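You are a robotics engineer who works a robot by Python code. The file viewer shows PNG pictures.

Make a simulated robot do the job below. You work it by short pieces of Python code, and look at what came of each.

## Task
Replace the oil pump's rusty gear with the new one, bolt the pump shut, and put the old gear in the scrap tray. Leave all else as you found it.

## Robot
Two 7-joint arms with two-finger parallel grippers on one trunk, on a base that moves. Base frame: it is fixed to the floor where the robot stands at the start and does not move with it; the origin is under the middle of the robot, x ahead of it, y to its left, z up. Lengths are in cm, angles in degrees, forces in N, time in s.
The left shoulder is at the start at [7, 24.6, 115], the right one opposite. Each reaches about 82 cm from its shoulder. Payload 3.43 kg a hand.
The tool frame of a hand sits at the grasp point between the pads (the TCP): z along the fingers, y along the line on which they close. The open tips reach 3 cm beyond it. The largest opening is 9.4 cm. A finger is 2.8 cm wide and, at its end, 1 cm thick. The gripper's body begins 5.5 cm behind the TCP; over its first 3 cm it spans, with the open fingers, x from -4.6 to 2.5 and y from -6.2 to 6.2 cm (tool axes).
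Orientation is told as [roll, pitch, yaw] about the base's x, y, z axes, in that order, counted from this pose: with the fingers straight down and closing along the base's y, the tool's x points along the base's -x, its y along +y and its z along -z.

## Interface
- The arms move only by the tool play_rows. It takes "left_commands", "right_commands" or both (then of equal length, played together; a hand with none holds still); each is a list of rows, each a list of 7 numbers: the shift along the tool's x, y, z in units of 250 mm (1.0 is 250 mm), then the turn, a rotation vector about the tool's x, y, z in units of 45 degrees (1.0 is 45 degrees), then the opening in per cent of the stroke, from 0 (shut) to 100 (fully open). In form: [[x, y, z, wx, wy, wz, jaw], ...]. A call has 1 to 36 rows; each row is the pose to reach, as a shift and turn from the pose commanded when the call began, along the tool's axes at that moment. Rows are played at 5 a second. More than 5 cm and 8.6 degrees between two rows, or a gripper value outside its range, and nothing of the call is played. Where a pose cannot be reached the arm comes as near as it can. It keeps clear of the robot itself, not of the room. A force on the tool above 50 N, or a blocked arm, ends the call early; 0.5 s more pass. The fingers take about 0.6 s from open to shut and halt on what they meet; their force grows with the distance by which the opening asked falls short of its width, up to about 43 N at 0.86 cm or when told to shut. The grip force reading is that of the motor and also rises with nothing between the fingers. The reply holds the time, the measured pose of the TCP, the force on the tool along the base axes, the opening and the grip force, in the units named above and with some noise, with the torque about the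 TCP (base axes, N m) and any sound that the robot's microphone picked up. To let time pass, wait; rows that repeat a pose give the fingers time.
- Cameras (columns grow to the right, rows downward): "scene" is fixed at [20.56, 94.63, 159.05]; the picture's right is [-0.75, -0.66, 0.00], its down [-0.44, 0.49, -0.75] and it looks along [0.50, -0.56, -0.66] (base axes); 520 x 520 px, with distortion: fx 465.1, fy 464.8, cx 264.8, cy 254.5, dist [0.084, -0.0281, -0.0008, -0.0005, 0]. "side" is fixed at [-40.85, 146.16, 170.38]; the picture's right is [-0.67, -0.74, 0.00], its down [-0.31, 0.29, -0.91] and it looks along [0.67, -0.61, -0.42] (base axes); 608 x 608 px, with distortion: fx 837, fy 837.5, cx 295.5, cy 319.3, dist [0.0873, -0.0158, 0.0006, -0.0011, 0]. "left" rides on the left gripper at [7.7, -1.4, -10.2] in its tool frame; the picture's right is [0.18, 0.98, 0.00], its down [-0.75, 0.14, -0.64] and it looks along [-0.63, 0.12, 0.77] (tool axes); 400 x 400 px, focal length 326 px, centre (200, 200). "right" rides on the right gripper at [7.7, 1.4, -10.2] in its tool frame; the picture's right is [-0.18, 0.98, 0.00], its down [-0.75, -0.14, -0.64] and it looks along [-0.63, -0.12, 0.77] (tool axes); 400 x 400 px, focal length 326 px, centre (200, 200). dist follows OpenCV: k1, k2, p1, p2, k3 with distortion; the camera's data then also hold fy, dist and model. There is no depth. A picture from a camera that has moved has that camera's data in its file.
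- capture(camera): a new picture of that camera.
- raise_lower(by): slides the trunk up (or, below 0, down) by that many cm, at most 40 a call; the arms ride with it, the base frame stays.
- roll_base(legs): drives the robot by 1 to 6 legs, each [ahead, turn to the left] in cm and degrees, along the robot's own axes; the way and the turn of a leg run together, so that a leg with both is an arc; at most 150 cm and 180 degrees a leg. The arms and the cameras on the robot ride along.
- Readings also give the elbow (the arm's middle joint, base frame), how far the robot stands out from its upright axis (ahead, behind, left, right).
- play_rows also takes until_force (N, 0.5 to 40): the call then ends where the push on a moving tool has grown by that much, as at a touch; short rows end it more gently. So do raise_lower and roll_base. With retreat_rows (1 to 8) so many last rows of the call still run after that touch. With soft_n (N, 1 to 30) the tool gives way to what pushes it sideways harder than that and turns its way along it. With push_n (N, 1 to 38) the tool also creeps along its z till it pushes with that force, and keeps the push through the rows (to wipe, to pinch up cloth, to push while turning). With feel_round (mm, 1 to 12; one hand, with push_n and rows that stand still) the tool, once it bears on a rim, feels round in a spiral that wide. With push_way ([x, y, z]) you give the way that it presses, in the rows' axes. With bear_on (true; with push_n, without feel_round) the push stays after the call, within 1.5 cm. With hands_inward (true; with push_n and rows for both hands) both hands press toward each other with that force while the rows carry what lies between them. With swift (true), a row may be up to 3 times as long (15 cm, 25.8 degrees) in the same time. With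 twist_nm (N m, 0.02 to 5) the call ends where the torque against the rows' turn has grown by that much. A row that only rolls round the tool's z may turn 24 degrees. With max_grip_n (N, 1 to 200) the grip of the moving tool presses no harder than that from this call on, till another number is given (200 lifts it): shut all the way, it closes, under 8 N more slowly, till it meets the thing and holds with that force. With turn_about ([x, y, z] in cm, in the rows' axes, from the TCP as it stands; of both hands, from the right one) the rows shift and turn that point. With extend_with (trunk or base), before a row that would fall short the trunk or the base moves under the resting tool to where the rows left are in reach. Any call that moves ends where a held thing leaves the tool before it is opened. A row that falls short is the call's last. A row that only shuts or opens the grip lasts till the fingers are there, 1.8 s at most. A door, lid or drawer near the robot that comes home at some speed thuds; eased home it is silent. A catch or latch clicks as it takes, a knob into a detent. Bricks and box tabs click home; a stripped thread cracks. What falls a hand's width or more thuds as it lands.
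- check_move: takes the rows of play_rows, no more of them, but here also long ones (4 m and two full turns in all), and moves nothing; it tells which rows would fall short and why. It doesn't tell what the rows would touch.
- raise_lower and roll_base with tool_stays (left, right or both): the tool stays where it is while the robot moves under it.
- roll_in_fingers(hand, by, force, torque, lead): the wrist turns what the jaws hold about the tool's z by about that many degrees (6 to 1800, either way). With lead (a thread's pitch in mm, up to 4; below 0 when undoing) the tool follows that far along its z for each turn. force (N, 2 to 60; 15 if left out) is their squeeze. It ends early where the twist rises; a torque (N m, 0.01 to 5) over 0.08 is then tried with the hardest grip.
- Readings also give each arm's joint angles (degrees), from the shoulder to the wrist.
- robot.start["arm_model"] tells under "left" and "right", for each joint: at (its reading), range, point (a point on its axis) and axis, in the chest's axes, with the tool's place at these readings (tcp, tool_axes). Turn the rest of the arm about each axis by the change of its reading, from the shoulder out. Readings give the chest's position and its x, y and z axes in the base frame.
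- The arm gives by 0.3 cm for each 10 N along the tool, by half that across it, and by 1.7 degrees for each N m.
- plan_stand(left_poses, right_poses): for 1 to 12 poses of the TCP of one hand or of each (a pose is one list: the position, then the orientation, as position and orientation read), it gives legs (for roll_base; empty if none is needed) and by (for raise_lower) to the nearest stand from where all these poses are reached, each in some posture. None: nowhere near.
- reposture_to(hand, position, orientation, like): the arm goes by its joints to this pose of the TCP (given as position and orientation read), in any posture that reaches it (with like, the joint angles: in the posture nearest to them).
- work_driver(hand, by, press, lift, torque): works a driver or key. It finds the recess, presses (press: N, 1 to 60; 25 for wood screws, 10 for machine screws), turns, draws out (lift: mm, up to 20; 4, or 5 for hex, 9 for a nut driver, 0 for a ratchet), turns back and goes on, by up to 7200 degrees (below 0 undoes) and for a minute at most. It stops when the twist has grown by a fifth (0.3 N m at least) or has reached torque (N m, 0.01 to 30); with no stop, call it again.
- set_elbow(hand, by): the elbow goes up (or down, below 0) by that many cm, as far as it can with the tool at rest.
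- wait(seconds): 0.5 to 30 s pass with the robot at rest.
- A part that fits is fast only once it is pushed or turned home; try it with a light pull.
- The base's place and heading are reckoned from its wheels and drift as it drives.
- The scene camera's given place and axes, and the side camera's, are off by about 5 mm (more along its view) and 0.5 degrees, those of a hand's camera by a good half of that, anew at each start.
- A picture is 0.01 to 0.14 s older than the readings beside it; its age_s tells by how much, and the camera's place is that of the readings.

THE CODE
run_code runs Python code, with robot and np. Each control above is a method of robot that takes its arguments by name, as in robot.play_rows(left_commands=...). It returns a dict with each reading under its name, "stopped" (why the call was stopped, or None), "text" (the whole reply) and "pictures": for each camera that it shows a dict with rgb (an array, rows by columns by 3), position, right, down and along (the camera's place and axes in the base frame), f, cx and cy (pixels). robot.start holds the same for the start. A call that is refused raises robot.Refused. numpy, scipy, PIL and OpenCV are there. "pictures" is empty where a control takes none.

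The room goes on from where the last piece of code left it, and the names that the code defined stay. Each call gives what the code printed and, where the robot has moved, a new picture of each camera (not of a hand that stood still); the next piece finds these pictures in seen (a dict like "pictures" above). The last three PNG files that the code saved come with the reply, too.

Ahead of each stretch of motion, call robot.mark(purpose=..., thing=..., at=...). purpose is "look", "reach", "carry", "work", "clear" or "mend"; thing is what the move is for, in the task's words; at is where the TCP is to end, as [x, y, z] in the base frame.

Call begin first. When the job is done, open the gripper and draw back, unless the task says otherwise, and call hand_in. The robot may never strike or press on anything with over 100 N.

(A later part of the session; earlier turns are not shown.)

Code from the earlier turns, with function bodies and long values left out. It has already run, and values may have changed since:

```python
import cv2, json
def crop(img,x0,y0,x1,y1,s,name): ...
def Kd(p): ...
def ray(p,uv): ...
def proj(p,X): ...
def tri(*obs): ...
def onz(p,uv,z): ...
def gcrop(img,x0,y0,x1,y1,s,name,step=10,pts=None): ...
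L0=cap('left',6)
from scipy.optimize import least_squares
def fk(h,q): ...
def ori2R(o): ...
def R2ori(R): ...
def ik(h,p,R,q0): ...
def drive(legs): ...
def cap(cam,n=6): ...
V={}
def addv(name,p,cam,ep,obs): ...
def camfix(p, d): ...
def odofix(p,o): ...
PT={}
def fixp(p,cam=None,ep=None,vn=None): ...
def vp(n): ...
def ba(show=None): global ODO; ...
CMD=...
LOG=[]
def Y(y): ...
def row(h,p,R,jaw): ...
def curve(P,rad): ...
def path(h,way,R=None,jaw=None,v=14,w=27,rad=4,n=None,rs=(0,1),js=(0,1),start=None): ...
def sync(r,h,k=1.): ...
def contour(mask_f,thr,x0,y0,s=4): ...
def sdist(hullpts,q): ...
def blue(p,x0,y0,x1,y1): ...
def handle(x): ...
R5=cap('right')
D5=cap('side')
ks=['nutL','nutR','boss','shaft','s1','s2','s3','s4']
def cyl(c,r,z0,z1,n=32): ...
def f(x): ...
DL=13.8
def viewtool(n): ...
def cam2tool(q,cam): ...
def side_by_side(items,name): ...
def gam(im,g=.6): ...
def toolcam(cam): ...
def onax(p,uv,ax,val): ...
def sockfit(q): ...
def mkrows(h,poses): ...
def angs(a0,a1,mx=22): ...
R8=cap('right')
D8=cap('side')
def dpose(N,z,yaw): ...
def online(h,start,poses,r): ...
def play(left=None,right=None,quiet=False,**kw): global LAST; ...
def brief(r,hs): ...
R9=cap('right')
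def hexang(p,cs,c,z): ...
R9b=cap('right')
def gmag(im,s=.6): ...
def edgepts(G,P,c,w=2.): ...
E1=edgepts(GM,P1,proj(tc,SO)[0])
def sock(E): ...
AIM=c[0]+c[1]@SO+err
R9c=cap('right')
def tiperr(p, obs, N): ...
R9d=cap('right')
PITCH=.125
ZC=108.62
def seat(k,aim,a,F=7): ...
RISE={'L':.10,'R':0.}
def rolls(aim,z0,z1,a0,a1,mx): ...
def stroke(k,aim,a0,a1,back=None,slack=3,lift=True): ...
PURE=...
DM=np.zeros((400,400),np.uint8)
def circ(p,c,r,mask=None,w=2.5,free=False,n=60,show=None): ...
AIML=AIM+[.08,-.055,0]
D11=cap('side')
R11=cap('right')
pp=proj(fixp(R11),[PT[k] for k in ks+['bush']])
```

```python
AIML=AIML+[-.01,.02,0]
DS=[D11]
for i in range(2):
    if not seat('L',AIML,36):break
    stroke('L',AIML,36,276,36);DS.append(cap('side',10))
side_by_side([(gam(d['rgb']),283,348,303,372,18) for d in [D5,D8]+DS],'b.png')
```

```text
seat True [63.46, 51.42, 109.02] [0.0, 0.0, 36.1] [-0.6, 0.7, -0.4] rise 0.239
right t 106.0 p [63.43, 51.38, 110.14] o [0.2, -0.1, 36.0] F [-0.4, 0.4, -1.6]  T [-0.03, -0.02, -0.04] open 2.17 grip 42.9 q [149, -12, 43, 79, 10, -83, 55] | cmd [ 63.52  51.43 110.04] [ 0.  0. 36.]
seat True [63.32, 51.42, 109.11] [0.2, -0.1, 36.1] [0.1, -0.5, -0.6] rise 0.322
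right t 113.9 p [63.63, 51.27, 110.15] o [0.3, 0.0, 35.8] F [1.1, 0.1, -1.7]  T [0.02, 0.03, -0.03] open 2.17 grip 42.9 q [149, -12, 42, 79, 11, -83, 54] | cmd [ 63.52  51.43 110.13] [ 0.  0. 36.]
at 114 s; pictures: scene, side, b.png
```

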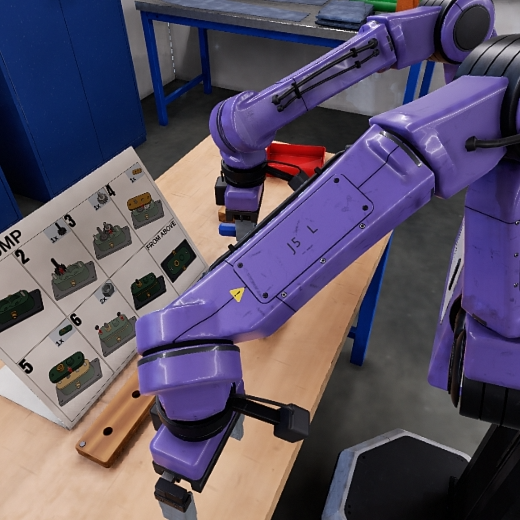

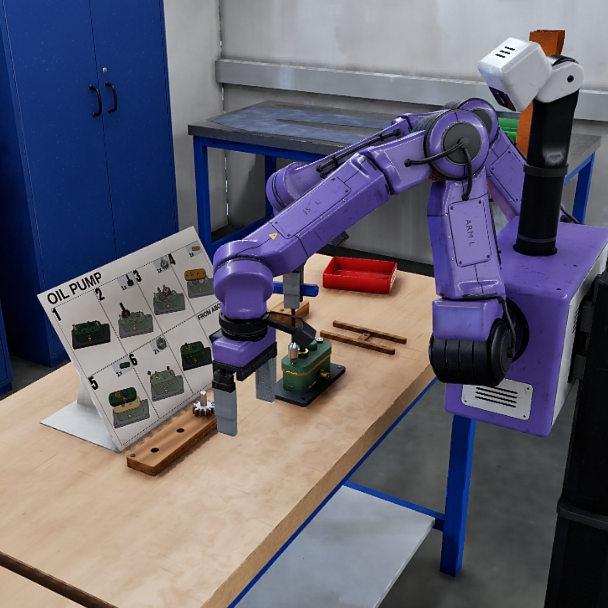

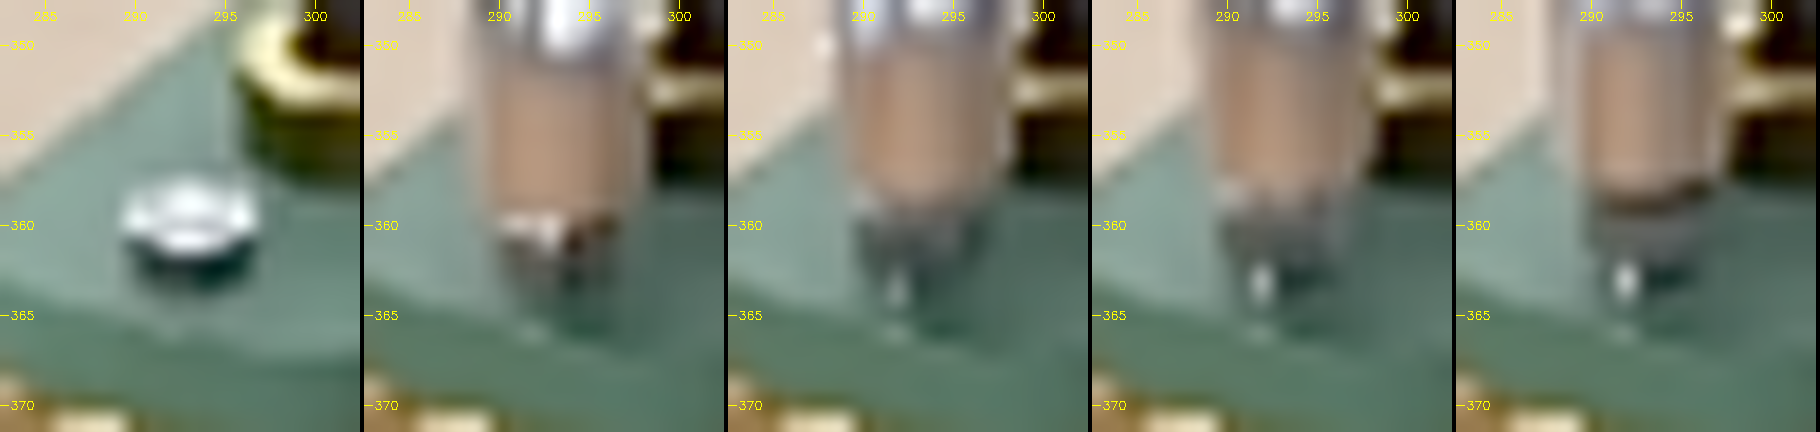

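```python
if seat('L',AIML,36):
    stroke('L',AIML,36,276,None)
    AIMR=PT['nutR']+(AIML-PT['nutL'])
    tgt=dpose(AIMR,109.8,45)[0]
    robot.mark(purpose='carry',thing='nut driver to the right nut',at=tgt.round(2).tolist())
    p0=CMD['right'][0].copy()
    C,L=curve([p0,[p0[0],p0[1],113.3],[tgt[0],tgt[1],113.3],tgt],2.0)
    A=angs(276,45,8.5);n=len(A);P_=[]
    for i,a in enumerate(A):
        t=(i+1)/n;s=t*t*(3-2*t)
        P_.append((np.array([np.interp(s*L[-1],L,C[:,k]) for k in range(3)]),Y(a),0))
    print(n);r=play(right=P_)
D12=cap('side',10);R12=cap('right')
pp=proj(fixp(R12),[PT[k] for k in ks+['bush']]);print(dict(zip(ks+['bush'],pp.round(1).tolist())))
side_by_side([(gam(R12['rgb']),130,0,360,150,6,pp)],'a.png')
side_by_side([(gam(d['rgb']),283,325,330,372,14) for d in [D5,D12]],'b.png')
```

```text
seat True [63.52, 51.3, 109.08] [0.3, 0.1, 35.9] [1.1, -1.1, -0.6] rise 0.406
right t 119.0 p [63.73, 51.24, 110.29] o [-0.2, 0.1, -83.8] F [-0.2, -0.3, -0.5]  T [0.04, 0.01, -0.01] open 2.17 grip 43.0 q [104, 5, 97, 79, -34, -126, -137] | cmd [ 63.67  51.38 110.21] [  0.   0. -84.]
29
right t 125.2 p [66.47, 41.43, 109.82] o [0.2, -0.1, 45.1] F [-0.7, -0.7, -0.8]  T [0.01, 0.0, 0.0] open 2.17 grip 43.5 q [153, 5, 40, 97, -1, -78, 42] | cmd [ 66.52  41.68 109.8 ] [ 0.  0. 45.]
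{'nutL': [317.5, 104.0], 'nutR': [195.9, 64.7], 'boss': [238.5, 82.5], 'shaft': [287.5, 106.4], 's1': [303.0, 114.4], 's2': [339.6, 46.9], 's3': [181.2, -11.0], 's4': [162.1, 70.3], 'bush': [281.5, 94.1]}
at 125 s; pictures: scene, right, side, a.png, b.png
```

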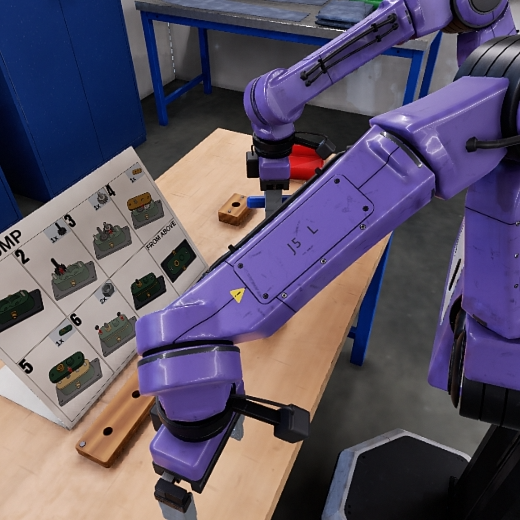

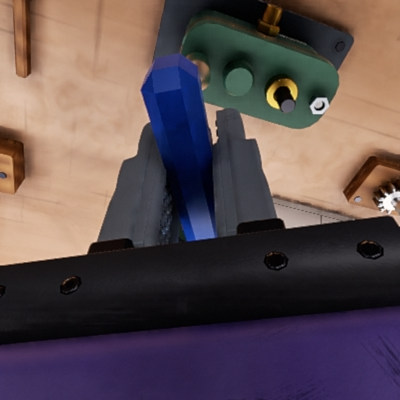

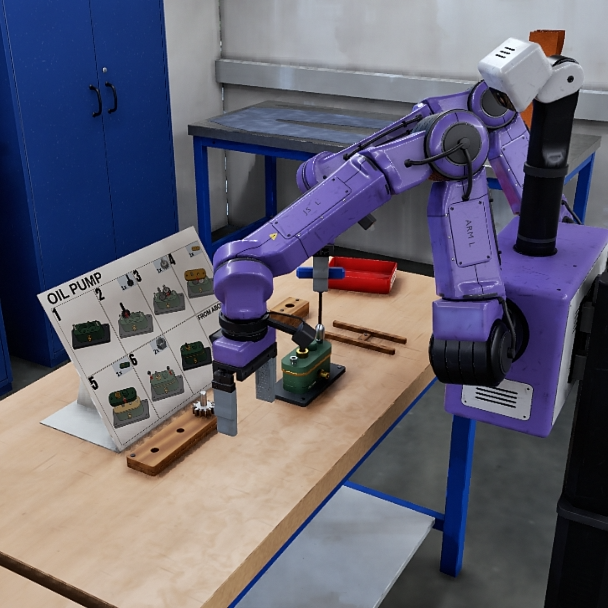

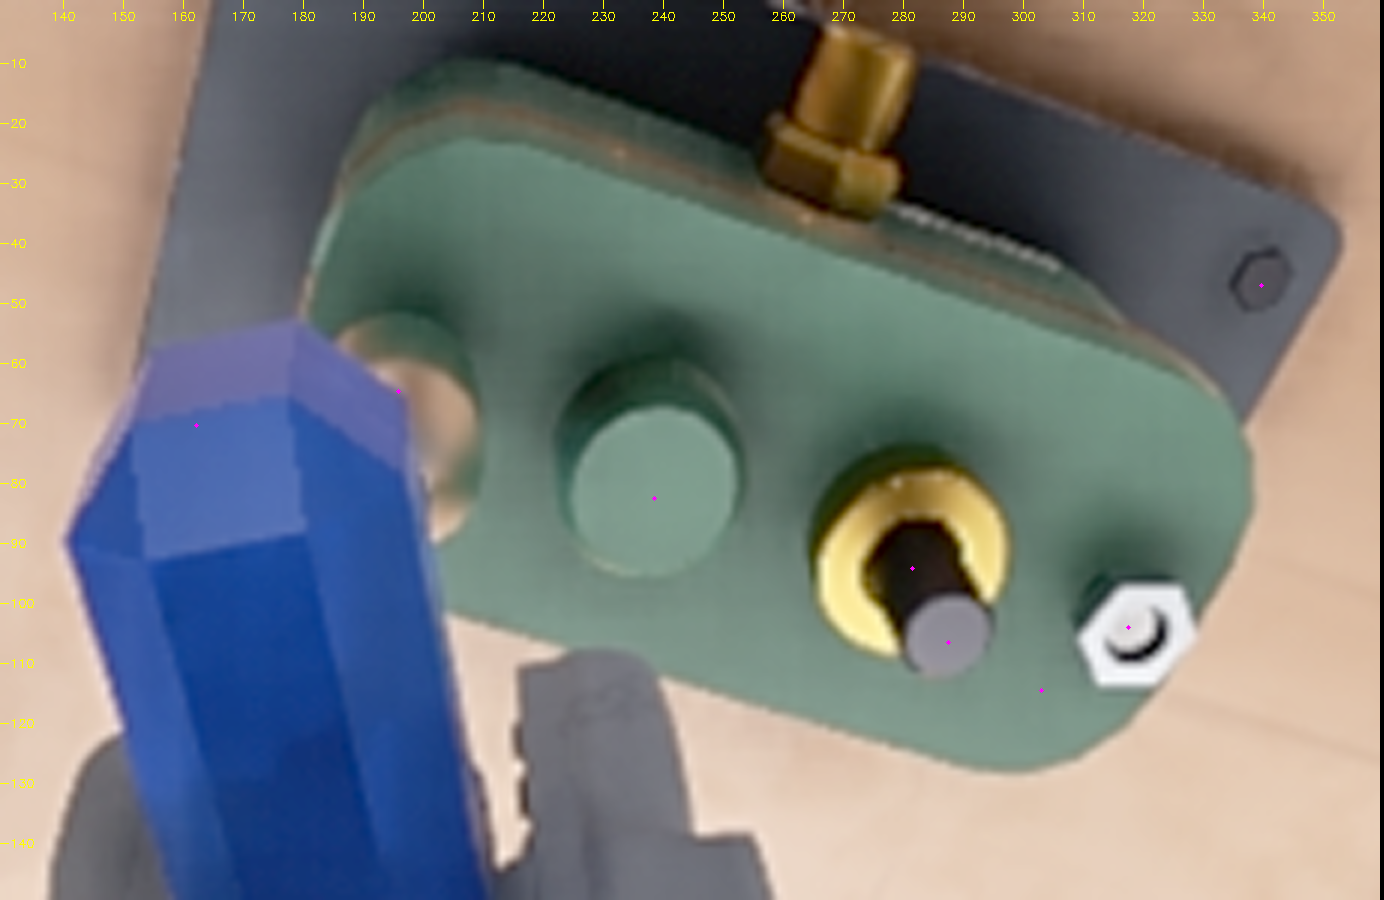

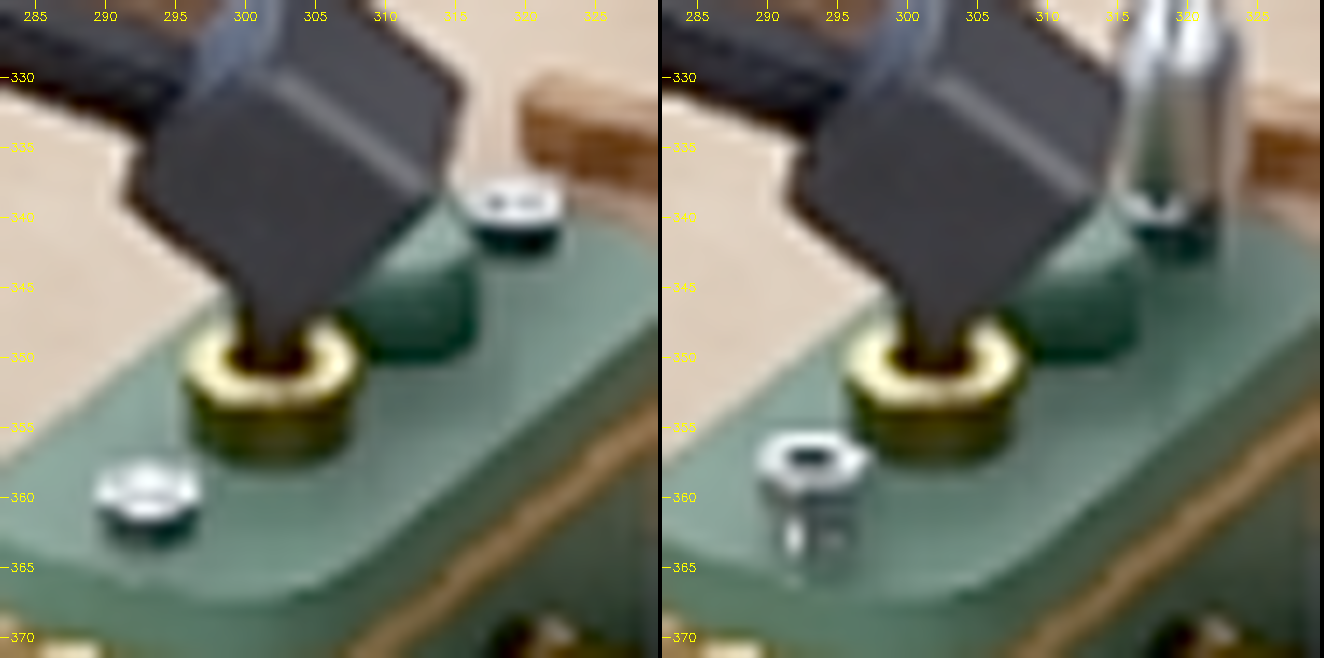

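```python
addv('R12',R12,'right',1,{'shaft':(287.4,105.3),'bush':(281.6,93.2),'boss':(238.5,81.4),'s2':(339.8,46.3)})
addv('R11',R11,'right',1,{'nutR':(54.7,40.6),'boss':(99,51.7),'s1':(215.7,80.7)})
ba(['nutL','nutR','boss','bush','shaft']);SO=sock(E1);print(SO)
p,R=viewtool('R12');tip=p+R@SO;print(p.round(2),R2ori(R).round(2),'nut-tip',(PT['nutR']-tip).round(3),proj(fixp(D12),tip),proj(fixp(D12),PT['nutR']))
zs=np.arange(95.2,96.3,.2);pp=proj(vp('R12'),[[*PT['nutL'][:2],z] for z in zs]);print(np.c_[zs,pp].round(2))
side_by_side([(R12['rgb'],303,90,335,120,24,pp),(D12['rgb'],310,312,330,348,20)],'a.png')
```

```text
cost 18.7 odo [-0.34  0.27  0.49]
scene [ 0.05  0.15  0.73 -0.06 -0.31 -0.17] [0.3  0.28 0.34 0.15 0.18 0.23]
side [-0.16  0.19  0.01  0.01  0.17  0.22] [0.42 0.37 0.54 0.13 0.16 0.23]
left [ 0.24 -0.    0.12  0.03  0.24 -0.08] [0.21 0.2  0.34 0.25 0.26 0.28]
right [ 0.16  0.19 -0.23 -0.39  0.17  0.02] [0.06 0.16 0.19 0.12 0.1  0.09]
nutL [63.58 51.37 95.41] [0.03 0.03 0.24]
nutR [66.59 41.64 95.36] [0.03 0.03 0.24]
shaft [64.55 48.22 98.06] [0.03 0.03 0.24]
boss [65.64 44.8  96.2 ] [0.03 0.03 0.24]
bush [64.54 48.21 95.87] [0.03 0.03 0.25]
[-0.02133539 -0.08583134 13.8       ]
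[ 66.48  41.58 109.8 ] [ 1.400e-01 -3.000e-02  4.517e+01] nut-tip [ 0.05   0.074 -0.638] [[319.5311254  336.26381027]] [[319.06195436 339.14359361]]
[[ 95.2  316.75 101.99]
 [ 95.4  317.45 103.04]
 [ 95.6  318.15 104.1 ]
 [ 95.8  318.86 105.17]
 [ 96.   319.58 106.25]
 [ 96.2  320.31 107.34]]
at 125 s; pictures: a.png
```

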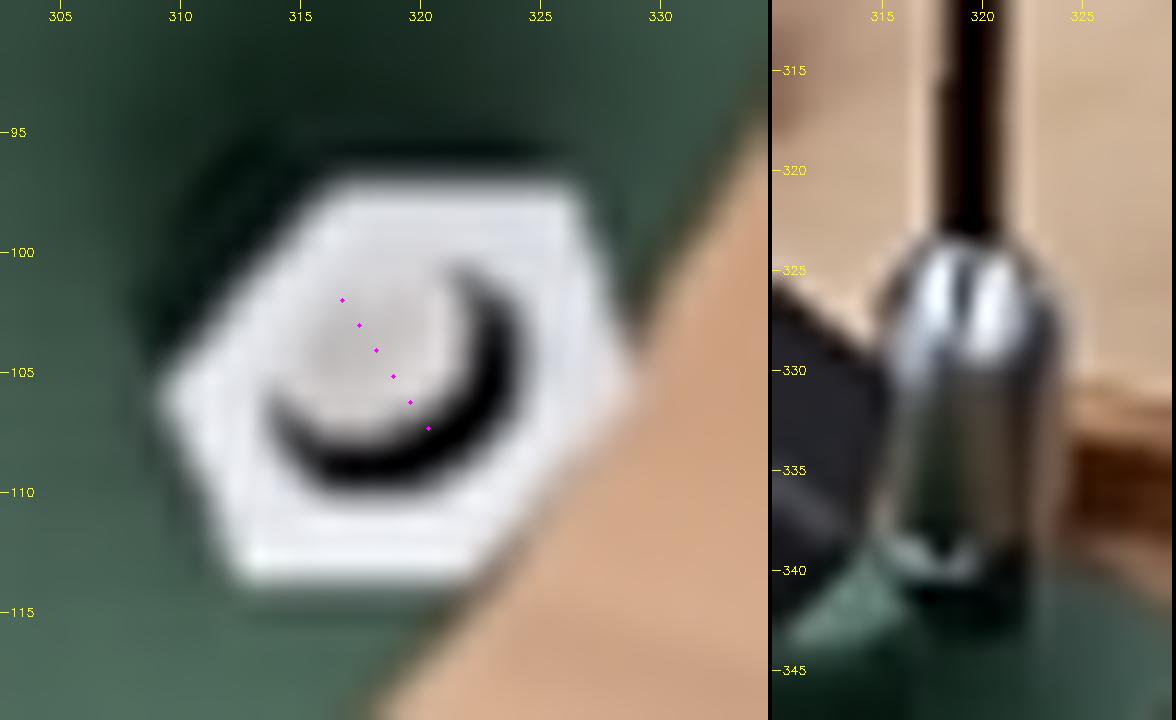

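```python
c=CMD['right'];AIMR=c[0]+c[1]@SO+[.045,.06,0]
robot.mark(purpose='work',thing='right nut: undo it with the nut driver',at=[66.6,41.6,108.7])
ok=seat('R',AIMR,45)
if ok:
    r=play(right=[dpose(AIMR,ZC+.08,a) for a in(49,54,60,67,75)])
D13=cap('side');R13=cap('right')
side_by_side([(gam(R13['rgb']),170,40,340,130,6),(D13['rgb'],310,312,330,348,15)],'a.png')
```

```text
seat True [66.55, 41.54, 108.82] [0.3, -0.1, 45.2] [-0.2, 0.0, -1.0] rise 0.0
right t 128.1 p [66.59, 41.52, 108.78] o [0.2, 0.1, 75.0] F [-1.7, -1.1, -0.8]  T [-0.04, 0.13, 0.01] open 2.17 grip 43.0 q [146, 10, 47, 97, -10, -80, 19] | cmd [ 66.56  41.7  108.7 ] [ 0.  0. 75.]
at 128 s; pictures: scene, right, side, a.png
```

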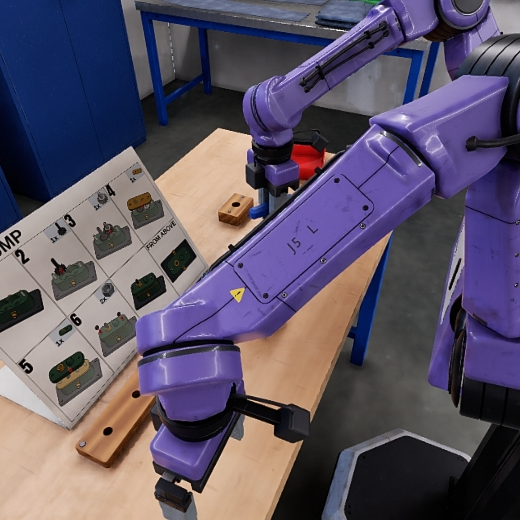

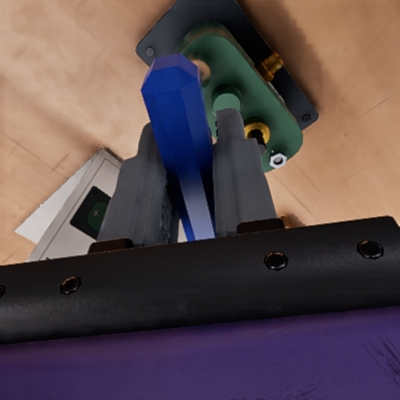

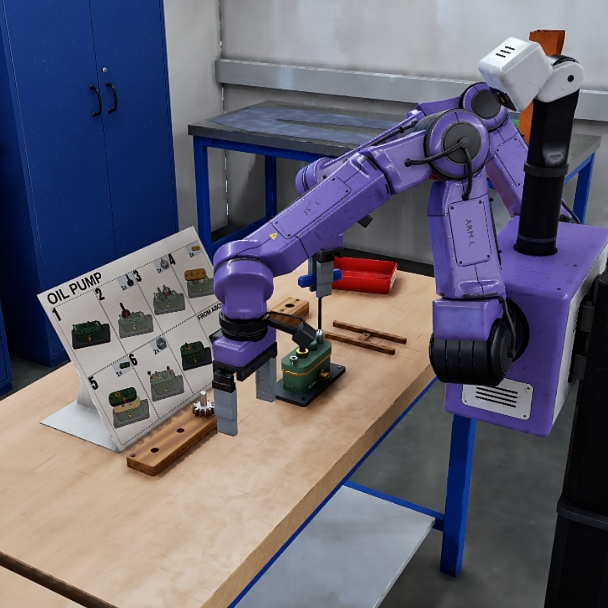

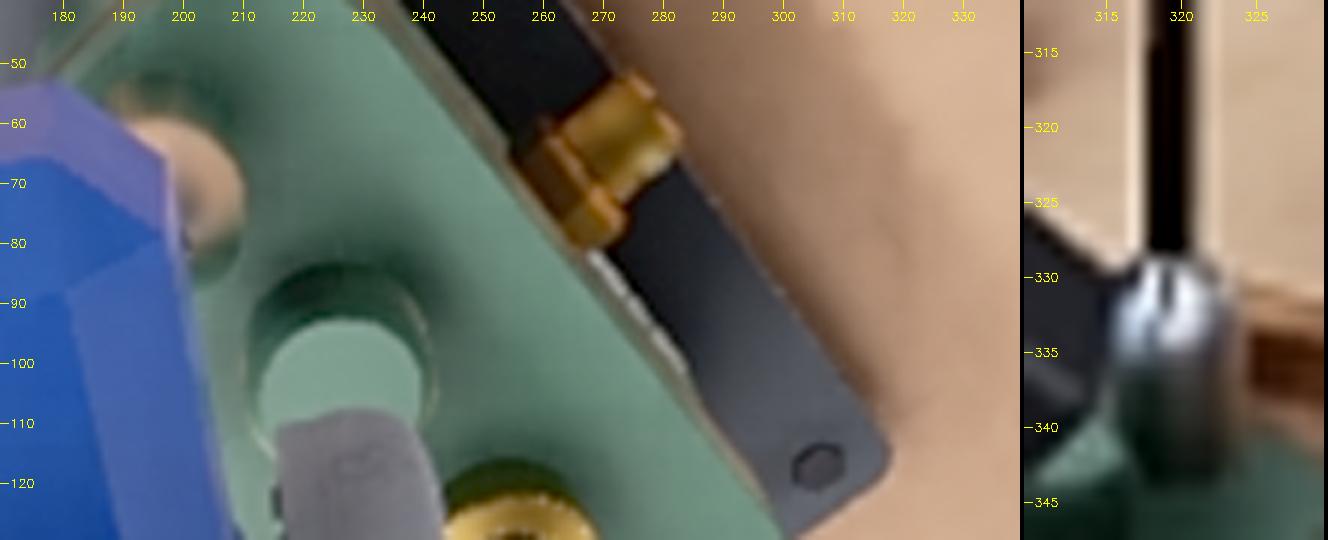

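```python
RISE['R']=30/360*PITCH
stroke('R',AIMR,75,285,45);NS=1
for i in range(5):
    if not seat('R',AIMR,45):break
    stroke('R',AIMR,45,285,45 if i<4 else None);NS+=1
print(NS,RISE)
D13=cap('side');R13=cap('right')
side_by_side([(gam(R13['rgb']),100,0,340,130,4),(D13['rgb'],310,312,330,348,15)],'a.png')
```

```text
right t 134.1 p [66.53, 41.68, 109.82] o [0.0, -0.1, 44.9] F [-0.6, -0.1, -0.7]  T [0.02, 0.03, -0.02] open 2.17 grip 43.1 q [153, 4, 40, 96, 1, -78, 41] | cmd [ 66.57  41.74 109.8 ] [ 0.  0. 45.]
right t 135.8 p [66.62, 41.71, 109.47] o [0.0, 0.0, 45.1] F [0.3, -0.1, 1.3]  T [-0.01, -0.12, -0.02] open 2.17 grip 43.2 q [153, 4, 40, 97, 0, -77, 40] | cmd [ 66.57  41.74 109.47] [ 0.  0. 45.]
   >> ["stopped in row 5 (right hand): the force on the tool changed by as much as was asked; the commanded pose now lies on the row's line, as far along as the tool got"]
seat False [66.62, 41.71, 109.47] [0.0, 0.0, 45.1] [0.3, -0.1, 1.3] rise 0.083
1 {'L': 0.4888888888888888, 'R': 0.08333333333333334}
at 136 s; pictures: scene, right, side, a.png
```

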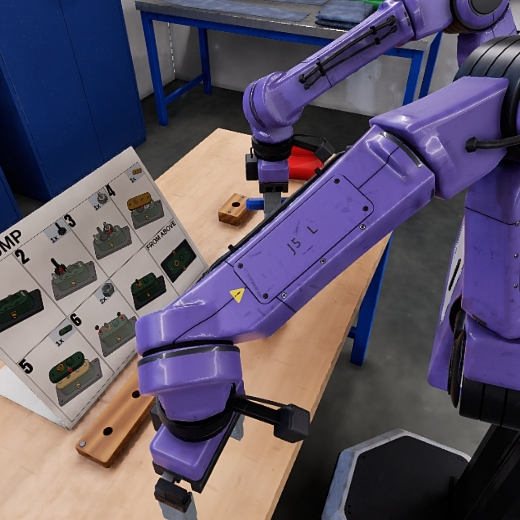

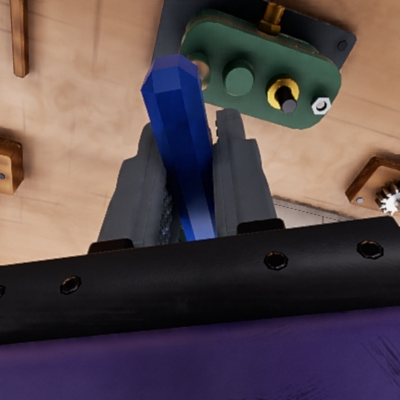

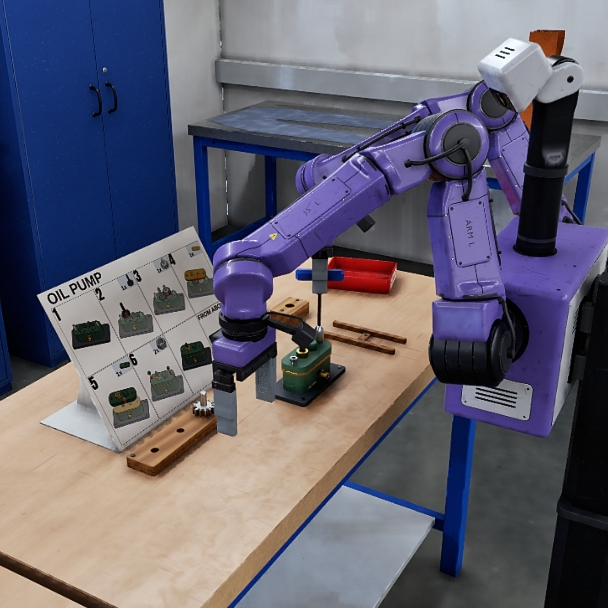

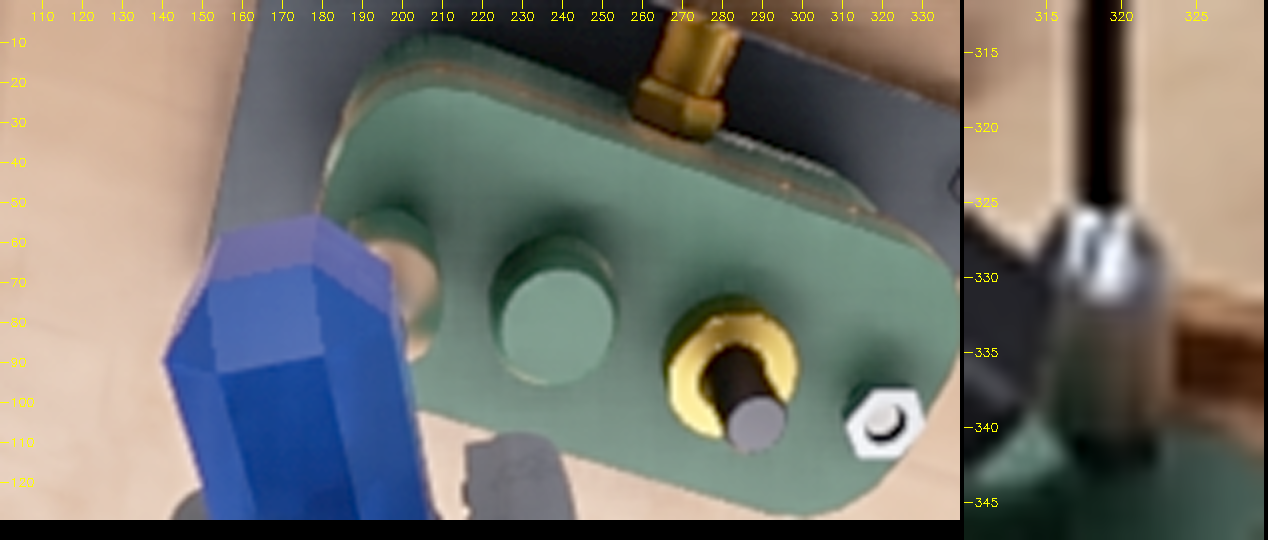

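```python
def track(ref,cur,uv,guess=None,w=11,sr=6):
    a=cv2.getRectSubPix(ref['rgb'],(2*w+1,2*w+1),tuple(map(float,uv))).astype(np.float32)
    g=np.round(uv if guess is None else guess)
    b=cv2.getRectSubPix(cur['rgb'],(2*(w+sr)+1,)*2,tuple(map(float,g))).astype(np.float32)
    S=5;a=cv2.resize(a,None,fx=S,fy=S,interpolation=cv2.INTER_CUBIC);b=cv2.resize(b,None,fx=S,fy=S,interpolation=cv2.INTER_CUBIC)
    m=cv2.matchTemplate(b,a,cv2.TM_CCOEFF_NORMED);_,sc,_,loc=cv2.minMaxLoc(m)
    return g+np.array(loc)/S-sr,sc
def sockedge(p):
    tc=toolcam('right');a=np.radians(np.linspace(-30,75,16))
    P1=proj(tc,np.c_[SO[0]+.99*np.cos(a),SO[1]+.99*np.sin(a),np.full(16,13.8)])
    E=edgepts(gmag(p['rgb']),P1,proj(tc,SO)[0],2.5);X=np.array([onax(tc,e,2,DL) for e in E])
    s=least_squares(lambda x:np.linalg.norm(X[:,:2]-x[:2],axis=1)-.99,SO[:2],loss='cauchy',f_scale=.02)
    return np.r_[s.x,DL],np.std(s.fun),E
for n,p in(('R8',R8),('R9',R9),('R9b',R9b),('R9d',R9d),('R11',R11),('R12',R12),('R13',R13)):
    o=sockedge(p);print(n,o[0].round(3),round(o[1],3))
obs={k:track(R12,R13,V['R12'][2][k],w=w)[0] for k,w in(('shaft',9),('bush',18),('boss',17),('s2',8))};print(obs)
e=tiperr(R13,obs,PT['nutR'])
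side_by_side([(gam(R12['rgb']),175,42,220,92,14,sockedge(R12)[2]),(gam(R13['rgb']),175,42,220,92,14,sockedge(R13)[2])],'a.png')
```

```text
R8 [-0.02  -0.096 13.8  ] 0.057
R9 [-1.00e-03 -1.09e-01  1.38e+01] 0.057
R9b [-0.018 -0.088 13.8  ] 0.045
R9d [-1.30e-02 -3.70e-02  1.38e+01] 0.071
R11 [-0.051 -0.101 13.8  ] 0.054
R12 [-0.075 -0.078 13.8  ] 0.044
R13 [-0.095 -0.053 13.8  ] 0.06
{'shaft': array([288.6, 105.4]), 'bush': array([282.6,  93.2]), 'boss': array([238.8,  81. ]), 's2': array([342.2,  45.4])}
tool [ 66.55  41.74 109.42] [-0.15 -0.06 45.05] nut-tip [-0.068 -0.044 -0.256]
at 136 s; pictures: a.png
```

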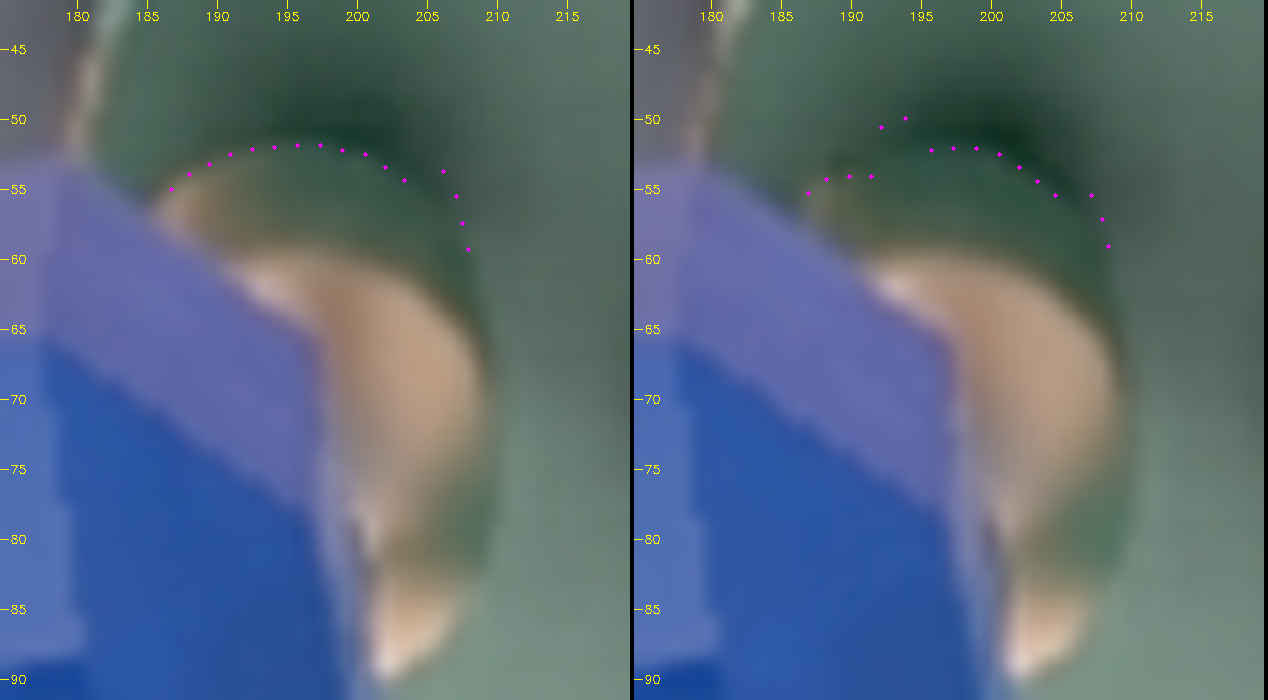

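```python
SO=np.array([-.075,-.08,DL])
REF={'R':dict(p=R12,so=SO.copy(),f={k:(V['R12'][2][k],w) for k,w in(('shaft',9),('bush',18),('boss',17),('s2',8))},N='nutR')}
def centre(k):
    global SO
    ref=REF[k];p=cap('right',4);tc=toolcam('right')
    uv,sc=track(ref['p'],p,np.array([203.,63]),w=6,sr=4)
    so=onax(tc,proj(tc,ref['so'])[0]+(uv-[203,63])*1.05,2,DL)
    if sc>.9:SO=so
    obs={}
    for n,(q,w) in ref['f'].items():
        o,s_=track(ref['p'],p,np.array(q),proj(fixp(p),PT[n])[0],w=w)
        if s_>.8:obs[n]=o
    e=tiperr(p,obs,PT[ref['N']]);e[2]=0;c=CMD['right'];print('  so',SO.round(3),round(sc,2),list(obs))
    return c[0]+c[1]@SO+e
def seat2(k,a,tries=2):
    for t in range(tries):
        aim=centre(k);top=ZC+.65+RISE[k]+.4
        if CMD['right'][0][2]<top-.1:play(right=[dpose(aim,top,a)]*2,quiet=True)
        if seat(k,aim,a):return aim
    return None
while NS<6:
    a_=seat2('R',45)
    if a_ is None:break
    AIMR=a_;stroke('R',AIMR,45,285,45 if NS<5 else None);NS+=1
print(NS,RISE)
D13=cap('side');R13=cap('right')
side_by_side([(gam(R13['rgb']),100,0,340,130,4),(D13['rgb'],310,312,330,348,15)],'a.png')
```

```text
tool [ 66.55  41.74 109.42] [-0.15 -0.06 45.05] nut-tip [-0.11  -0.073 -0.256]
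  so [-0.072 -0.095 13.8  ] 0.99 ['shaft', 'bush', 'boss', 's2']
seat True [66.4, 41.54, 108.79] [0.0, -0.3, 45.1] [1.3, 0.6, -0.4] rise 0.083
right t 144.0 p [66.5, 41.58, 109.87] o [0.2, 0.0, 45.2] F [-1.0, 1.0, -0.5]  T [0.03, -0.01, -0.03] open 2.17 grip 42.8 q [154, 3, 38, 97, 3, -77, 39] | cmd [ 66.46  41.67 109.89] [ 0.  0. 45.]
tool [ 66.44  41.57 109.83] [6.000e-02 2.000e-02 4.509e+01] nut-tip [ 0.041  0.053 -0.667]
  so [-0.09  -0.083 13.8  ] 0.99 ['shaft', 'bush', 'boss', 's2']
seat True [66.45, 41.69, 108.84] [0.1, 0.1, 45.0] [-0.6, 0.3, -0.9] rise 0.167
right t 151.7 p [66.53, 41.69, 109.89] o [0.0, -0.1, 45.0] F [0.8, 0.6, -0.5]  T [0.02, 0.01, 0.01] open 2.17 grip 42.3 q [155, 2, 38, 96, 4, -77, 38] | cmd [ 66.5   41.72 109.97] [ 0.  0. 45.]
tool [ 66.53  41.72 109.84] [-1.000e-02  4.000e-02  4.495e+01] nut-tip [-0.053 -0.079 -0.675]
  so [-0.09  -0.083 13.8  ] 0.99 ['shaft', 'bush', 'boss', 's2']
seat True [66.5, 41.62, 108.83] [0.0, -0.3, 45.1] [1.7, 1.0, -1.2] rise 0.25
right t 159.5 p [66.38, 41.42, 109.84] o [0.2, 0.0, 44.9] F [0.5, 0.0, -0.5]  T [0.01, 0.0, 0.02] open 2.17 grip 42.2 q [156, 1, 37, 97, 5, -76, 37] | cmd [ 66.45  41.64 110.05] [ 0.  0. 45.]
tool [ 66.48  41.52 109.94] [ 0.14 -0.08 44.93] nut-tip [-0.01   0.07  -0.781]
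  so [-0.104 -0.086 13.8  ] 0.99 ['shaft', 'bush', 'boss', 's2']
right t 160.9 p [66.36, 41.62, 109.68] o [0.4, -0.1, 45.1] F [-0.6, 0.5, 1.0]  T [0.02, 0.01, 0.0] open 2.17 grip 42.7 q [156, 1, 37, 97, 5, -76, 36] | cmd [ 66.44  41.71 109.68] [ 0.  0. 45.]
   >> ["stopped in row 5 (right hand): the force on the tool changed by as much as was asked; the commanded pose now lies on the row's line, as far along as the tool got"]
seat False [66.36, 41.62, 109.68] [0.4, -0.1, 45.1] [-0.6, 0.5, 1.0] rise 0.333
tool [ 66.46  41.63 109.65] [ 0.3  -0.07 45.03] nut-tip [ 0.037 -0.067 -0.493]
  so [-0.104 -0.086 13.8  ] 0.99 ['shaft', 'bush', 'boss', 's2']
seat True [66.47, 41.48, 108.99] [0.2, -0.1, 45.0] [0.1, 0.0, -1.0] rise 0.333
right t 169.1 p [66.59, 41.47, 110.15] o [0.1, -0.1, 45.0] F [-0.3, 0.7, -1.1]  T [0.01, 0.01, 0.0] open 2.17 grip 43.2 q [157, 0, 35, 96, 8, -76, 35] | cmd [ 66.47  41.65 110.14] [ 0.  0. 45.]
tool [ 66.5   41.59 110.03] [8.000e-02 3.000e-02 4.501e+01] nut-tip [-0.023  0.024 -0.866]
  so [-0.104 -0.086 13.8  ] 0.99 ['shaft', 'bush', 'boss', 's2']
seat True [66.57, 41.55, 109.13] [0.1, -0.1, 45.0] [0.0, 0.0, -0.1] rise 0.417
right t 174.3 p [66.64, 41.61, 110.12] o [-0.1, 0.4, -74.9] F [0.9, 0.1, -1.7]  T [-0.01, 0.02, -0.01] open 2.17 grip 42.9 q [111, 25, 89, 96, -31, -118, -154] | cmd [ 66.64  41.81 110.22] [  0.   0. -75.]
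6 {'L': 0.4888888888888888, 'R': 0.49999999999999994}
at 174 s; pictures: scene, right, side, a.png
```

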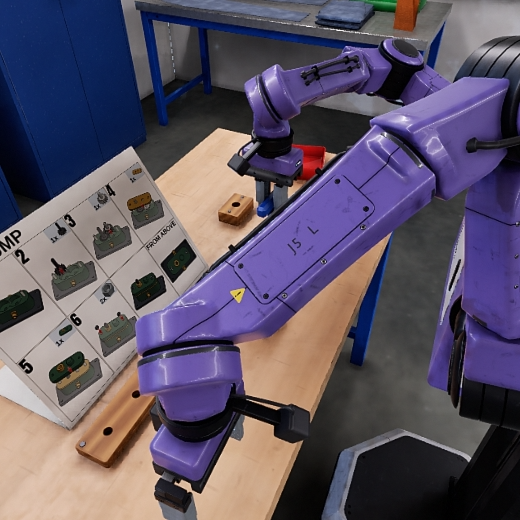

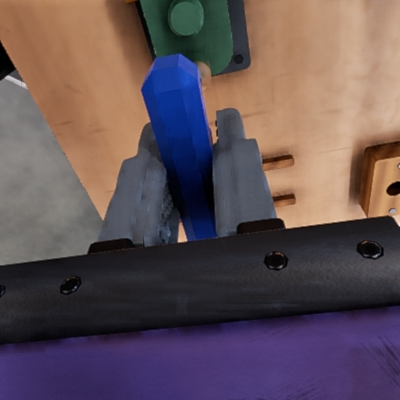

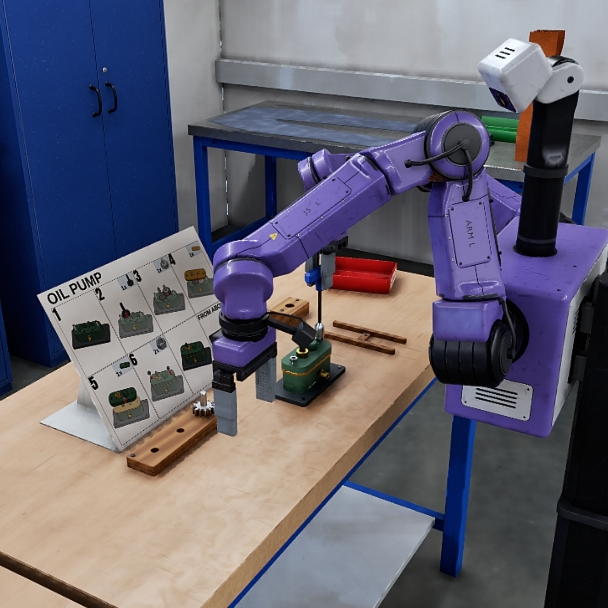

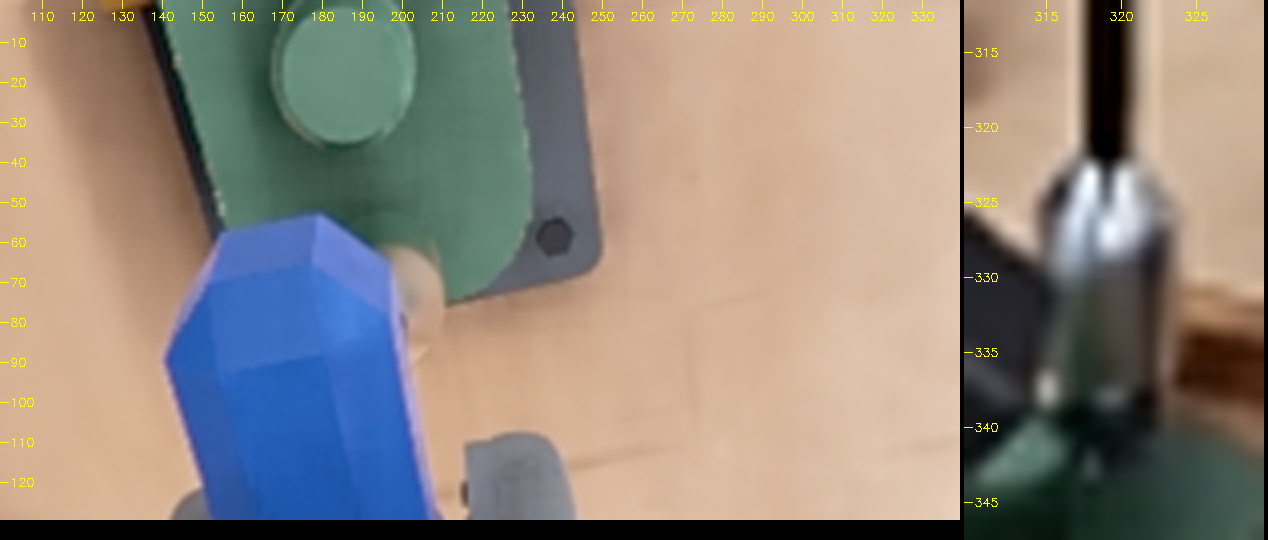

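```python
def prof(n,ramp=None):
    ramp=ramp or max(1,min(4,n//3));w=np.minimum(np.minimum(np.arange(1,n+1),np.arange(n,0,-1))/(ramp+1),1);return np.cumsum(w)/w.sum()
def ypath(h,way,y0,y1,jaw=None,v=16,rad=4,n=None,rs=(0,1),js=(0,1),start=None):
    p0,_,j0=start or CMD[h];jaw=j0 if jaw is None else jaw
    C,L=curve([p0]+list(way),rad);m=n or 3
    while True:
        s=prof(m);ds=np.diff(np.r_[0,s]).max()
        if ds*L[-1]<=v/5 and ds*abs(y1-y0)/(rs[1]-rs[0])<=8.4:break
        m+=1
    return [(np.array([np.interp(x*L[-1],L,C[:,k]) for k in range(3)]),Y(y0+(y1-y0)*np.clip((x-rs[0])/(rs[1]-rs[0]),0,1)),j0+(jaw-j0)*np.clip((x-js[0])/(js[1]-js[0]),0,1)) for x in s]
CMD['left'][0]=np.mean([l[0]['left_position'] for l in LOG[-15:]],0);CMD['left'][1]=ori2R(np.mean([l[0]['left_orientation'] for l in LOG[-15:]],0));print(CMD['left'][0],R2ori(CMD['left'][1]))
HOLE=PT['dhole'].copy();tg=dpose(HOLE,106.0,107)[0];p0=CMD['right'][0]
robot.mark(purpose='carry',thing='nut driver back to its stand',at=dpose(HOLE,102.4,107)[0].round(2).tolist())
PR=ypath('right',[p0+[.3,-.2,2.5],[tg[0],tg[1],109.5],tg],285,107,rad=2)
PL=ypath('left',[[55,60,108]],19.2,-45,jaw=5,n=len(PR))
print(len(PR),len(PL))
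r=play(left=PL,right=PR)
L2=cap('left');R14=cap('right');S14=cap('scene');D14=cap('side')
pp=proj(fixp(L2),[PT[k] for k in ks+['bush']]);print(dict(zip(ks+['bush'],pp.round(1).tolist())))
gcrop(L2['rgb'],100,60,260,220,7,'a.png',pts=pp)
side_by_side([(gam(R14['rgb']),160,0,240,100,8,proj(fixp(R14),[PT['dhole'],PT['ds2']])),(S14['rgb'],215,180,255,230,16)],'b.png')
side_by_side([(gam(L0['rgb']),60,90,110,175,10),(gam(L0['rgb']),280,130,335,215,10)],'c.png')
```

```text
[ 40.02        81.46666667 109.57933333] [ 0.   0.  19.2]
26 26
left t 176.0 p [42.07, 78.13, 109.17] o [0.2, 0.2, 9.3] F [-0.5, 0.0, -0.2]  T [0.02, -0.02, 0.01] open 8.6 grip 0.0 q [170, -20, -39, 126, 45, -72, -41] | cmd [ 55.  60. 108.] [  0.   0. -45.]
right t 176.0 p [70.38, 39.52, 112.19] o [-0.1, 0.3, -107.4] F [-0.5, 0.5, -0.5]  T [0.02, 0.0, 0.02] open 2.17 grip 43.4 q [118, 27, 81, 91, -27, -115, -132] | cmd [ 90.5   28.07 106.  ] [  0.   0. 107.]
   >> ["left hand out of reach, approached as far as the arm can: row 6 (row 6: the arm would meet the robot's body; short by 0.8 cm and 2.0 degrees)"]
{'nutL': [-156.8, 190.2], 'nutR': [-272.7, 185.5], 'boss': [-243.9, 192.8], 'shaft': [-222.7, 207.7], 's1': [-70.2, 180.1], 's2': [-102.2, 125.6], 's3': [-255.8, 118.6], 's4': [-205.2, 174.3], 'bush': [-199.0, 191.7]}
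at 176 s; pictures: scene, right, left, side, a.png, b.png, c.png
```

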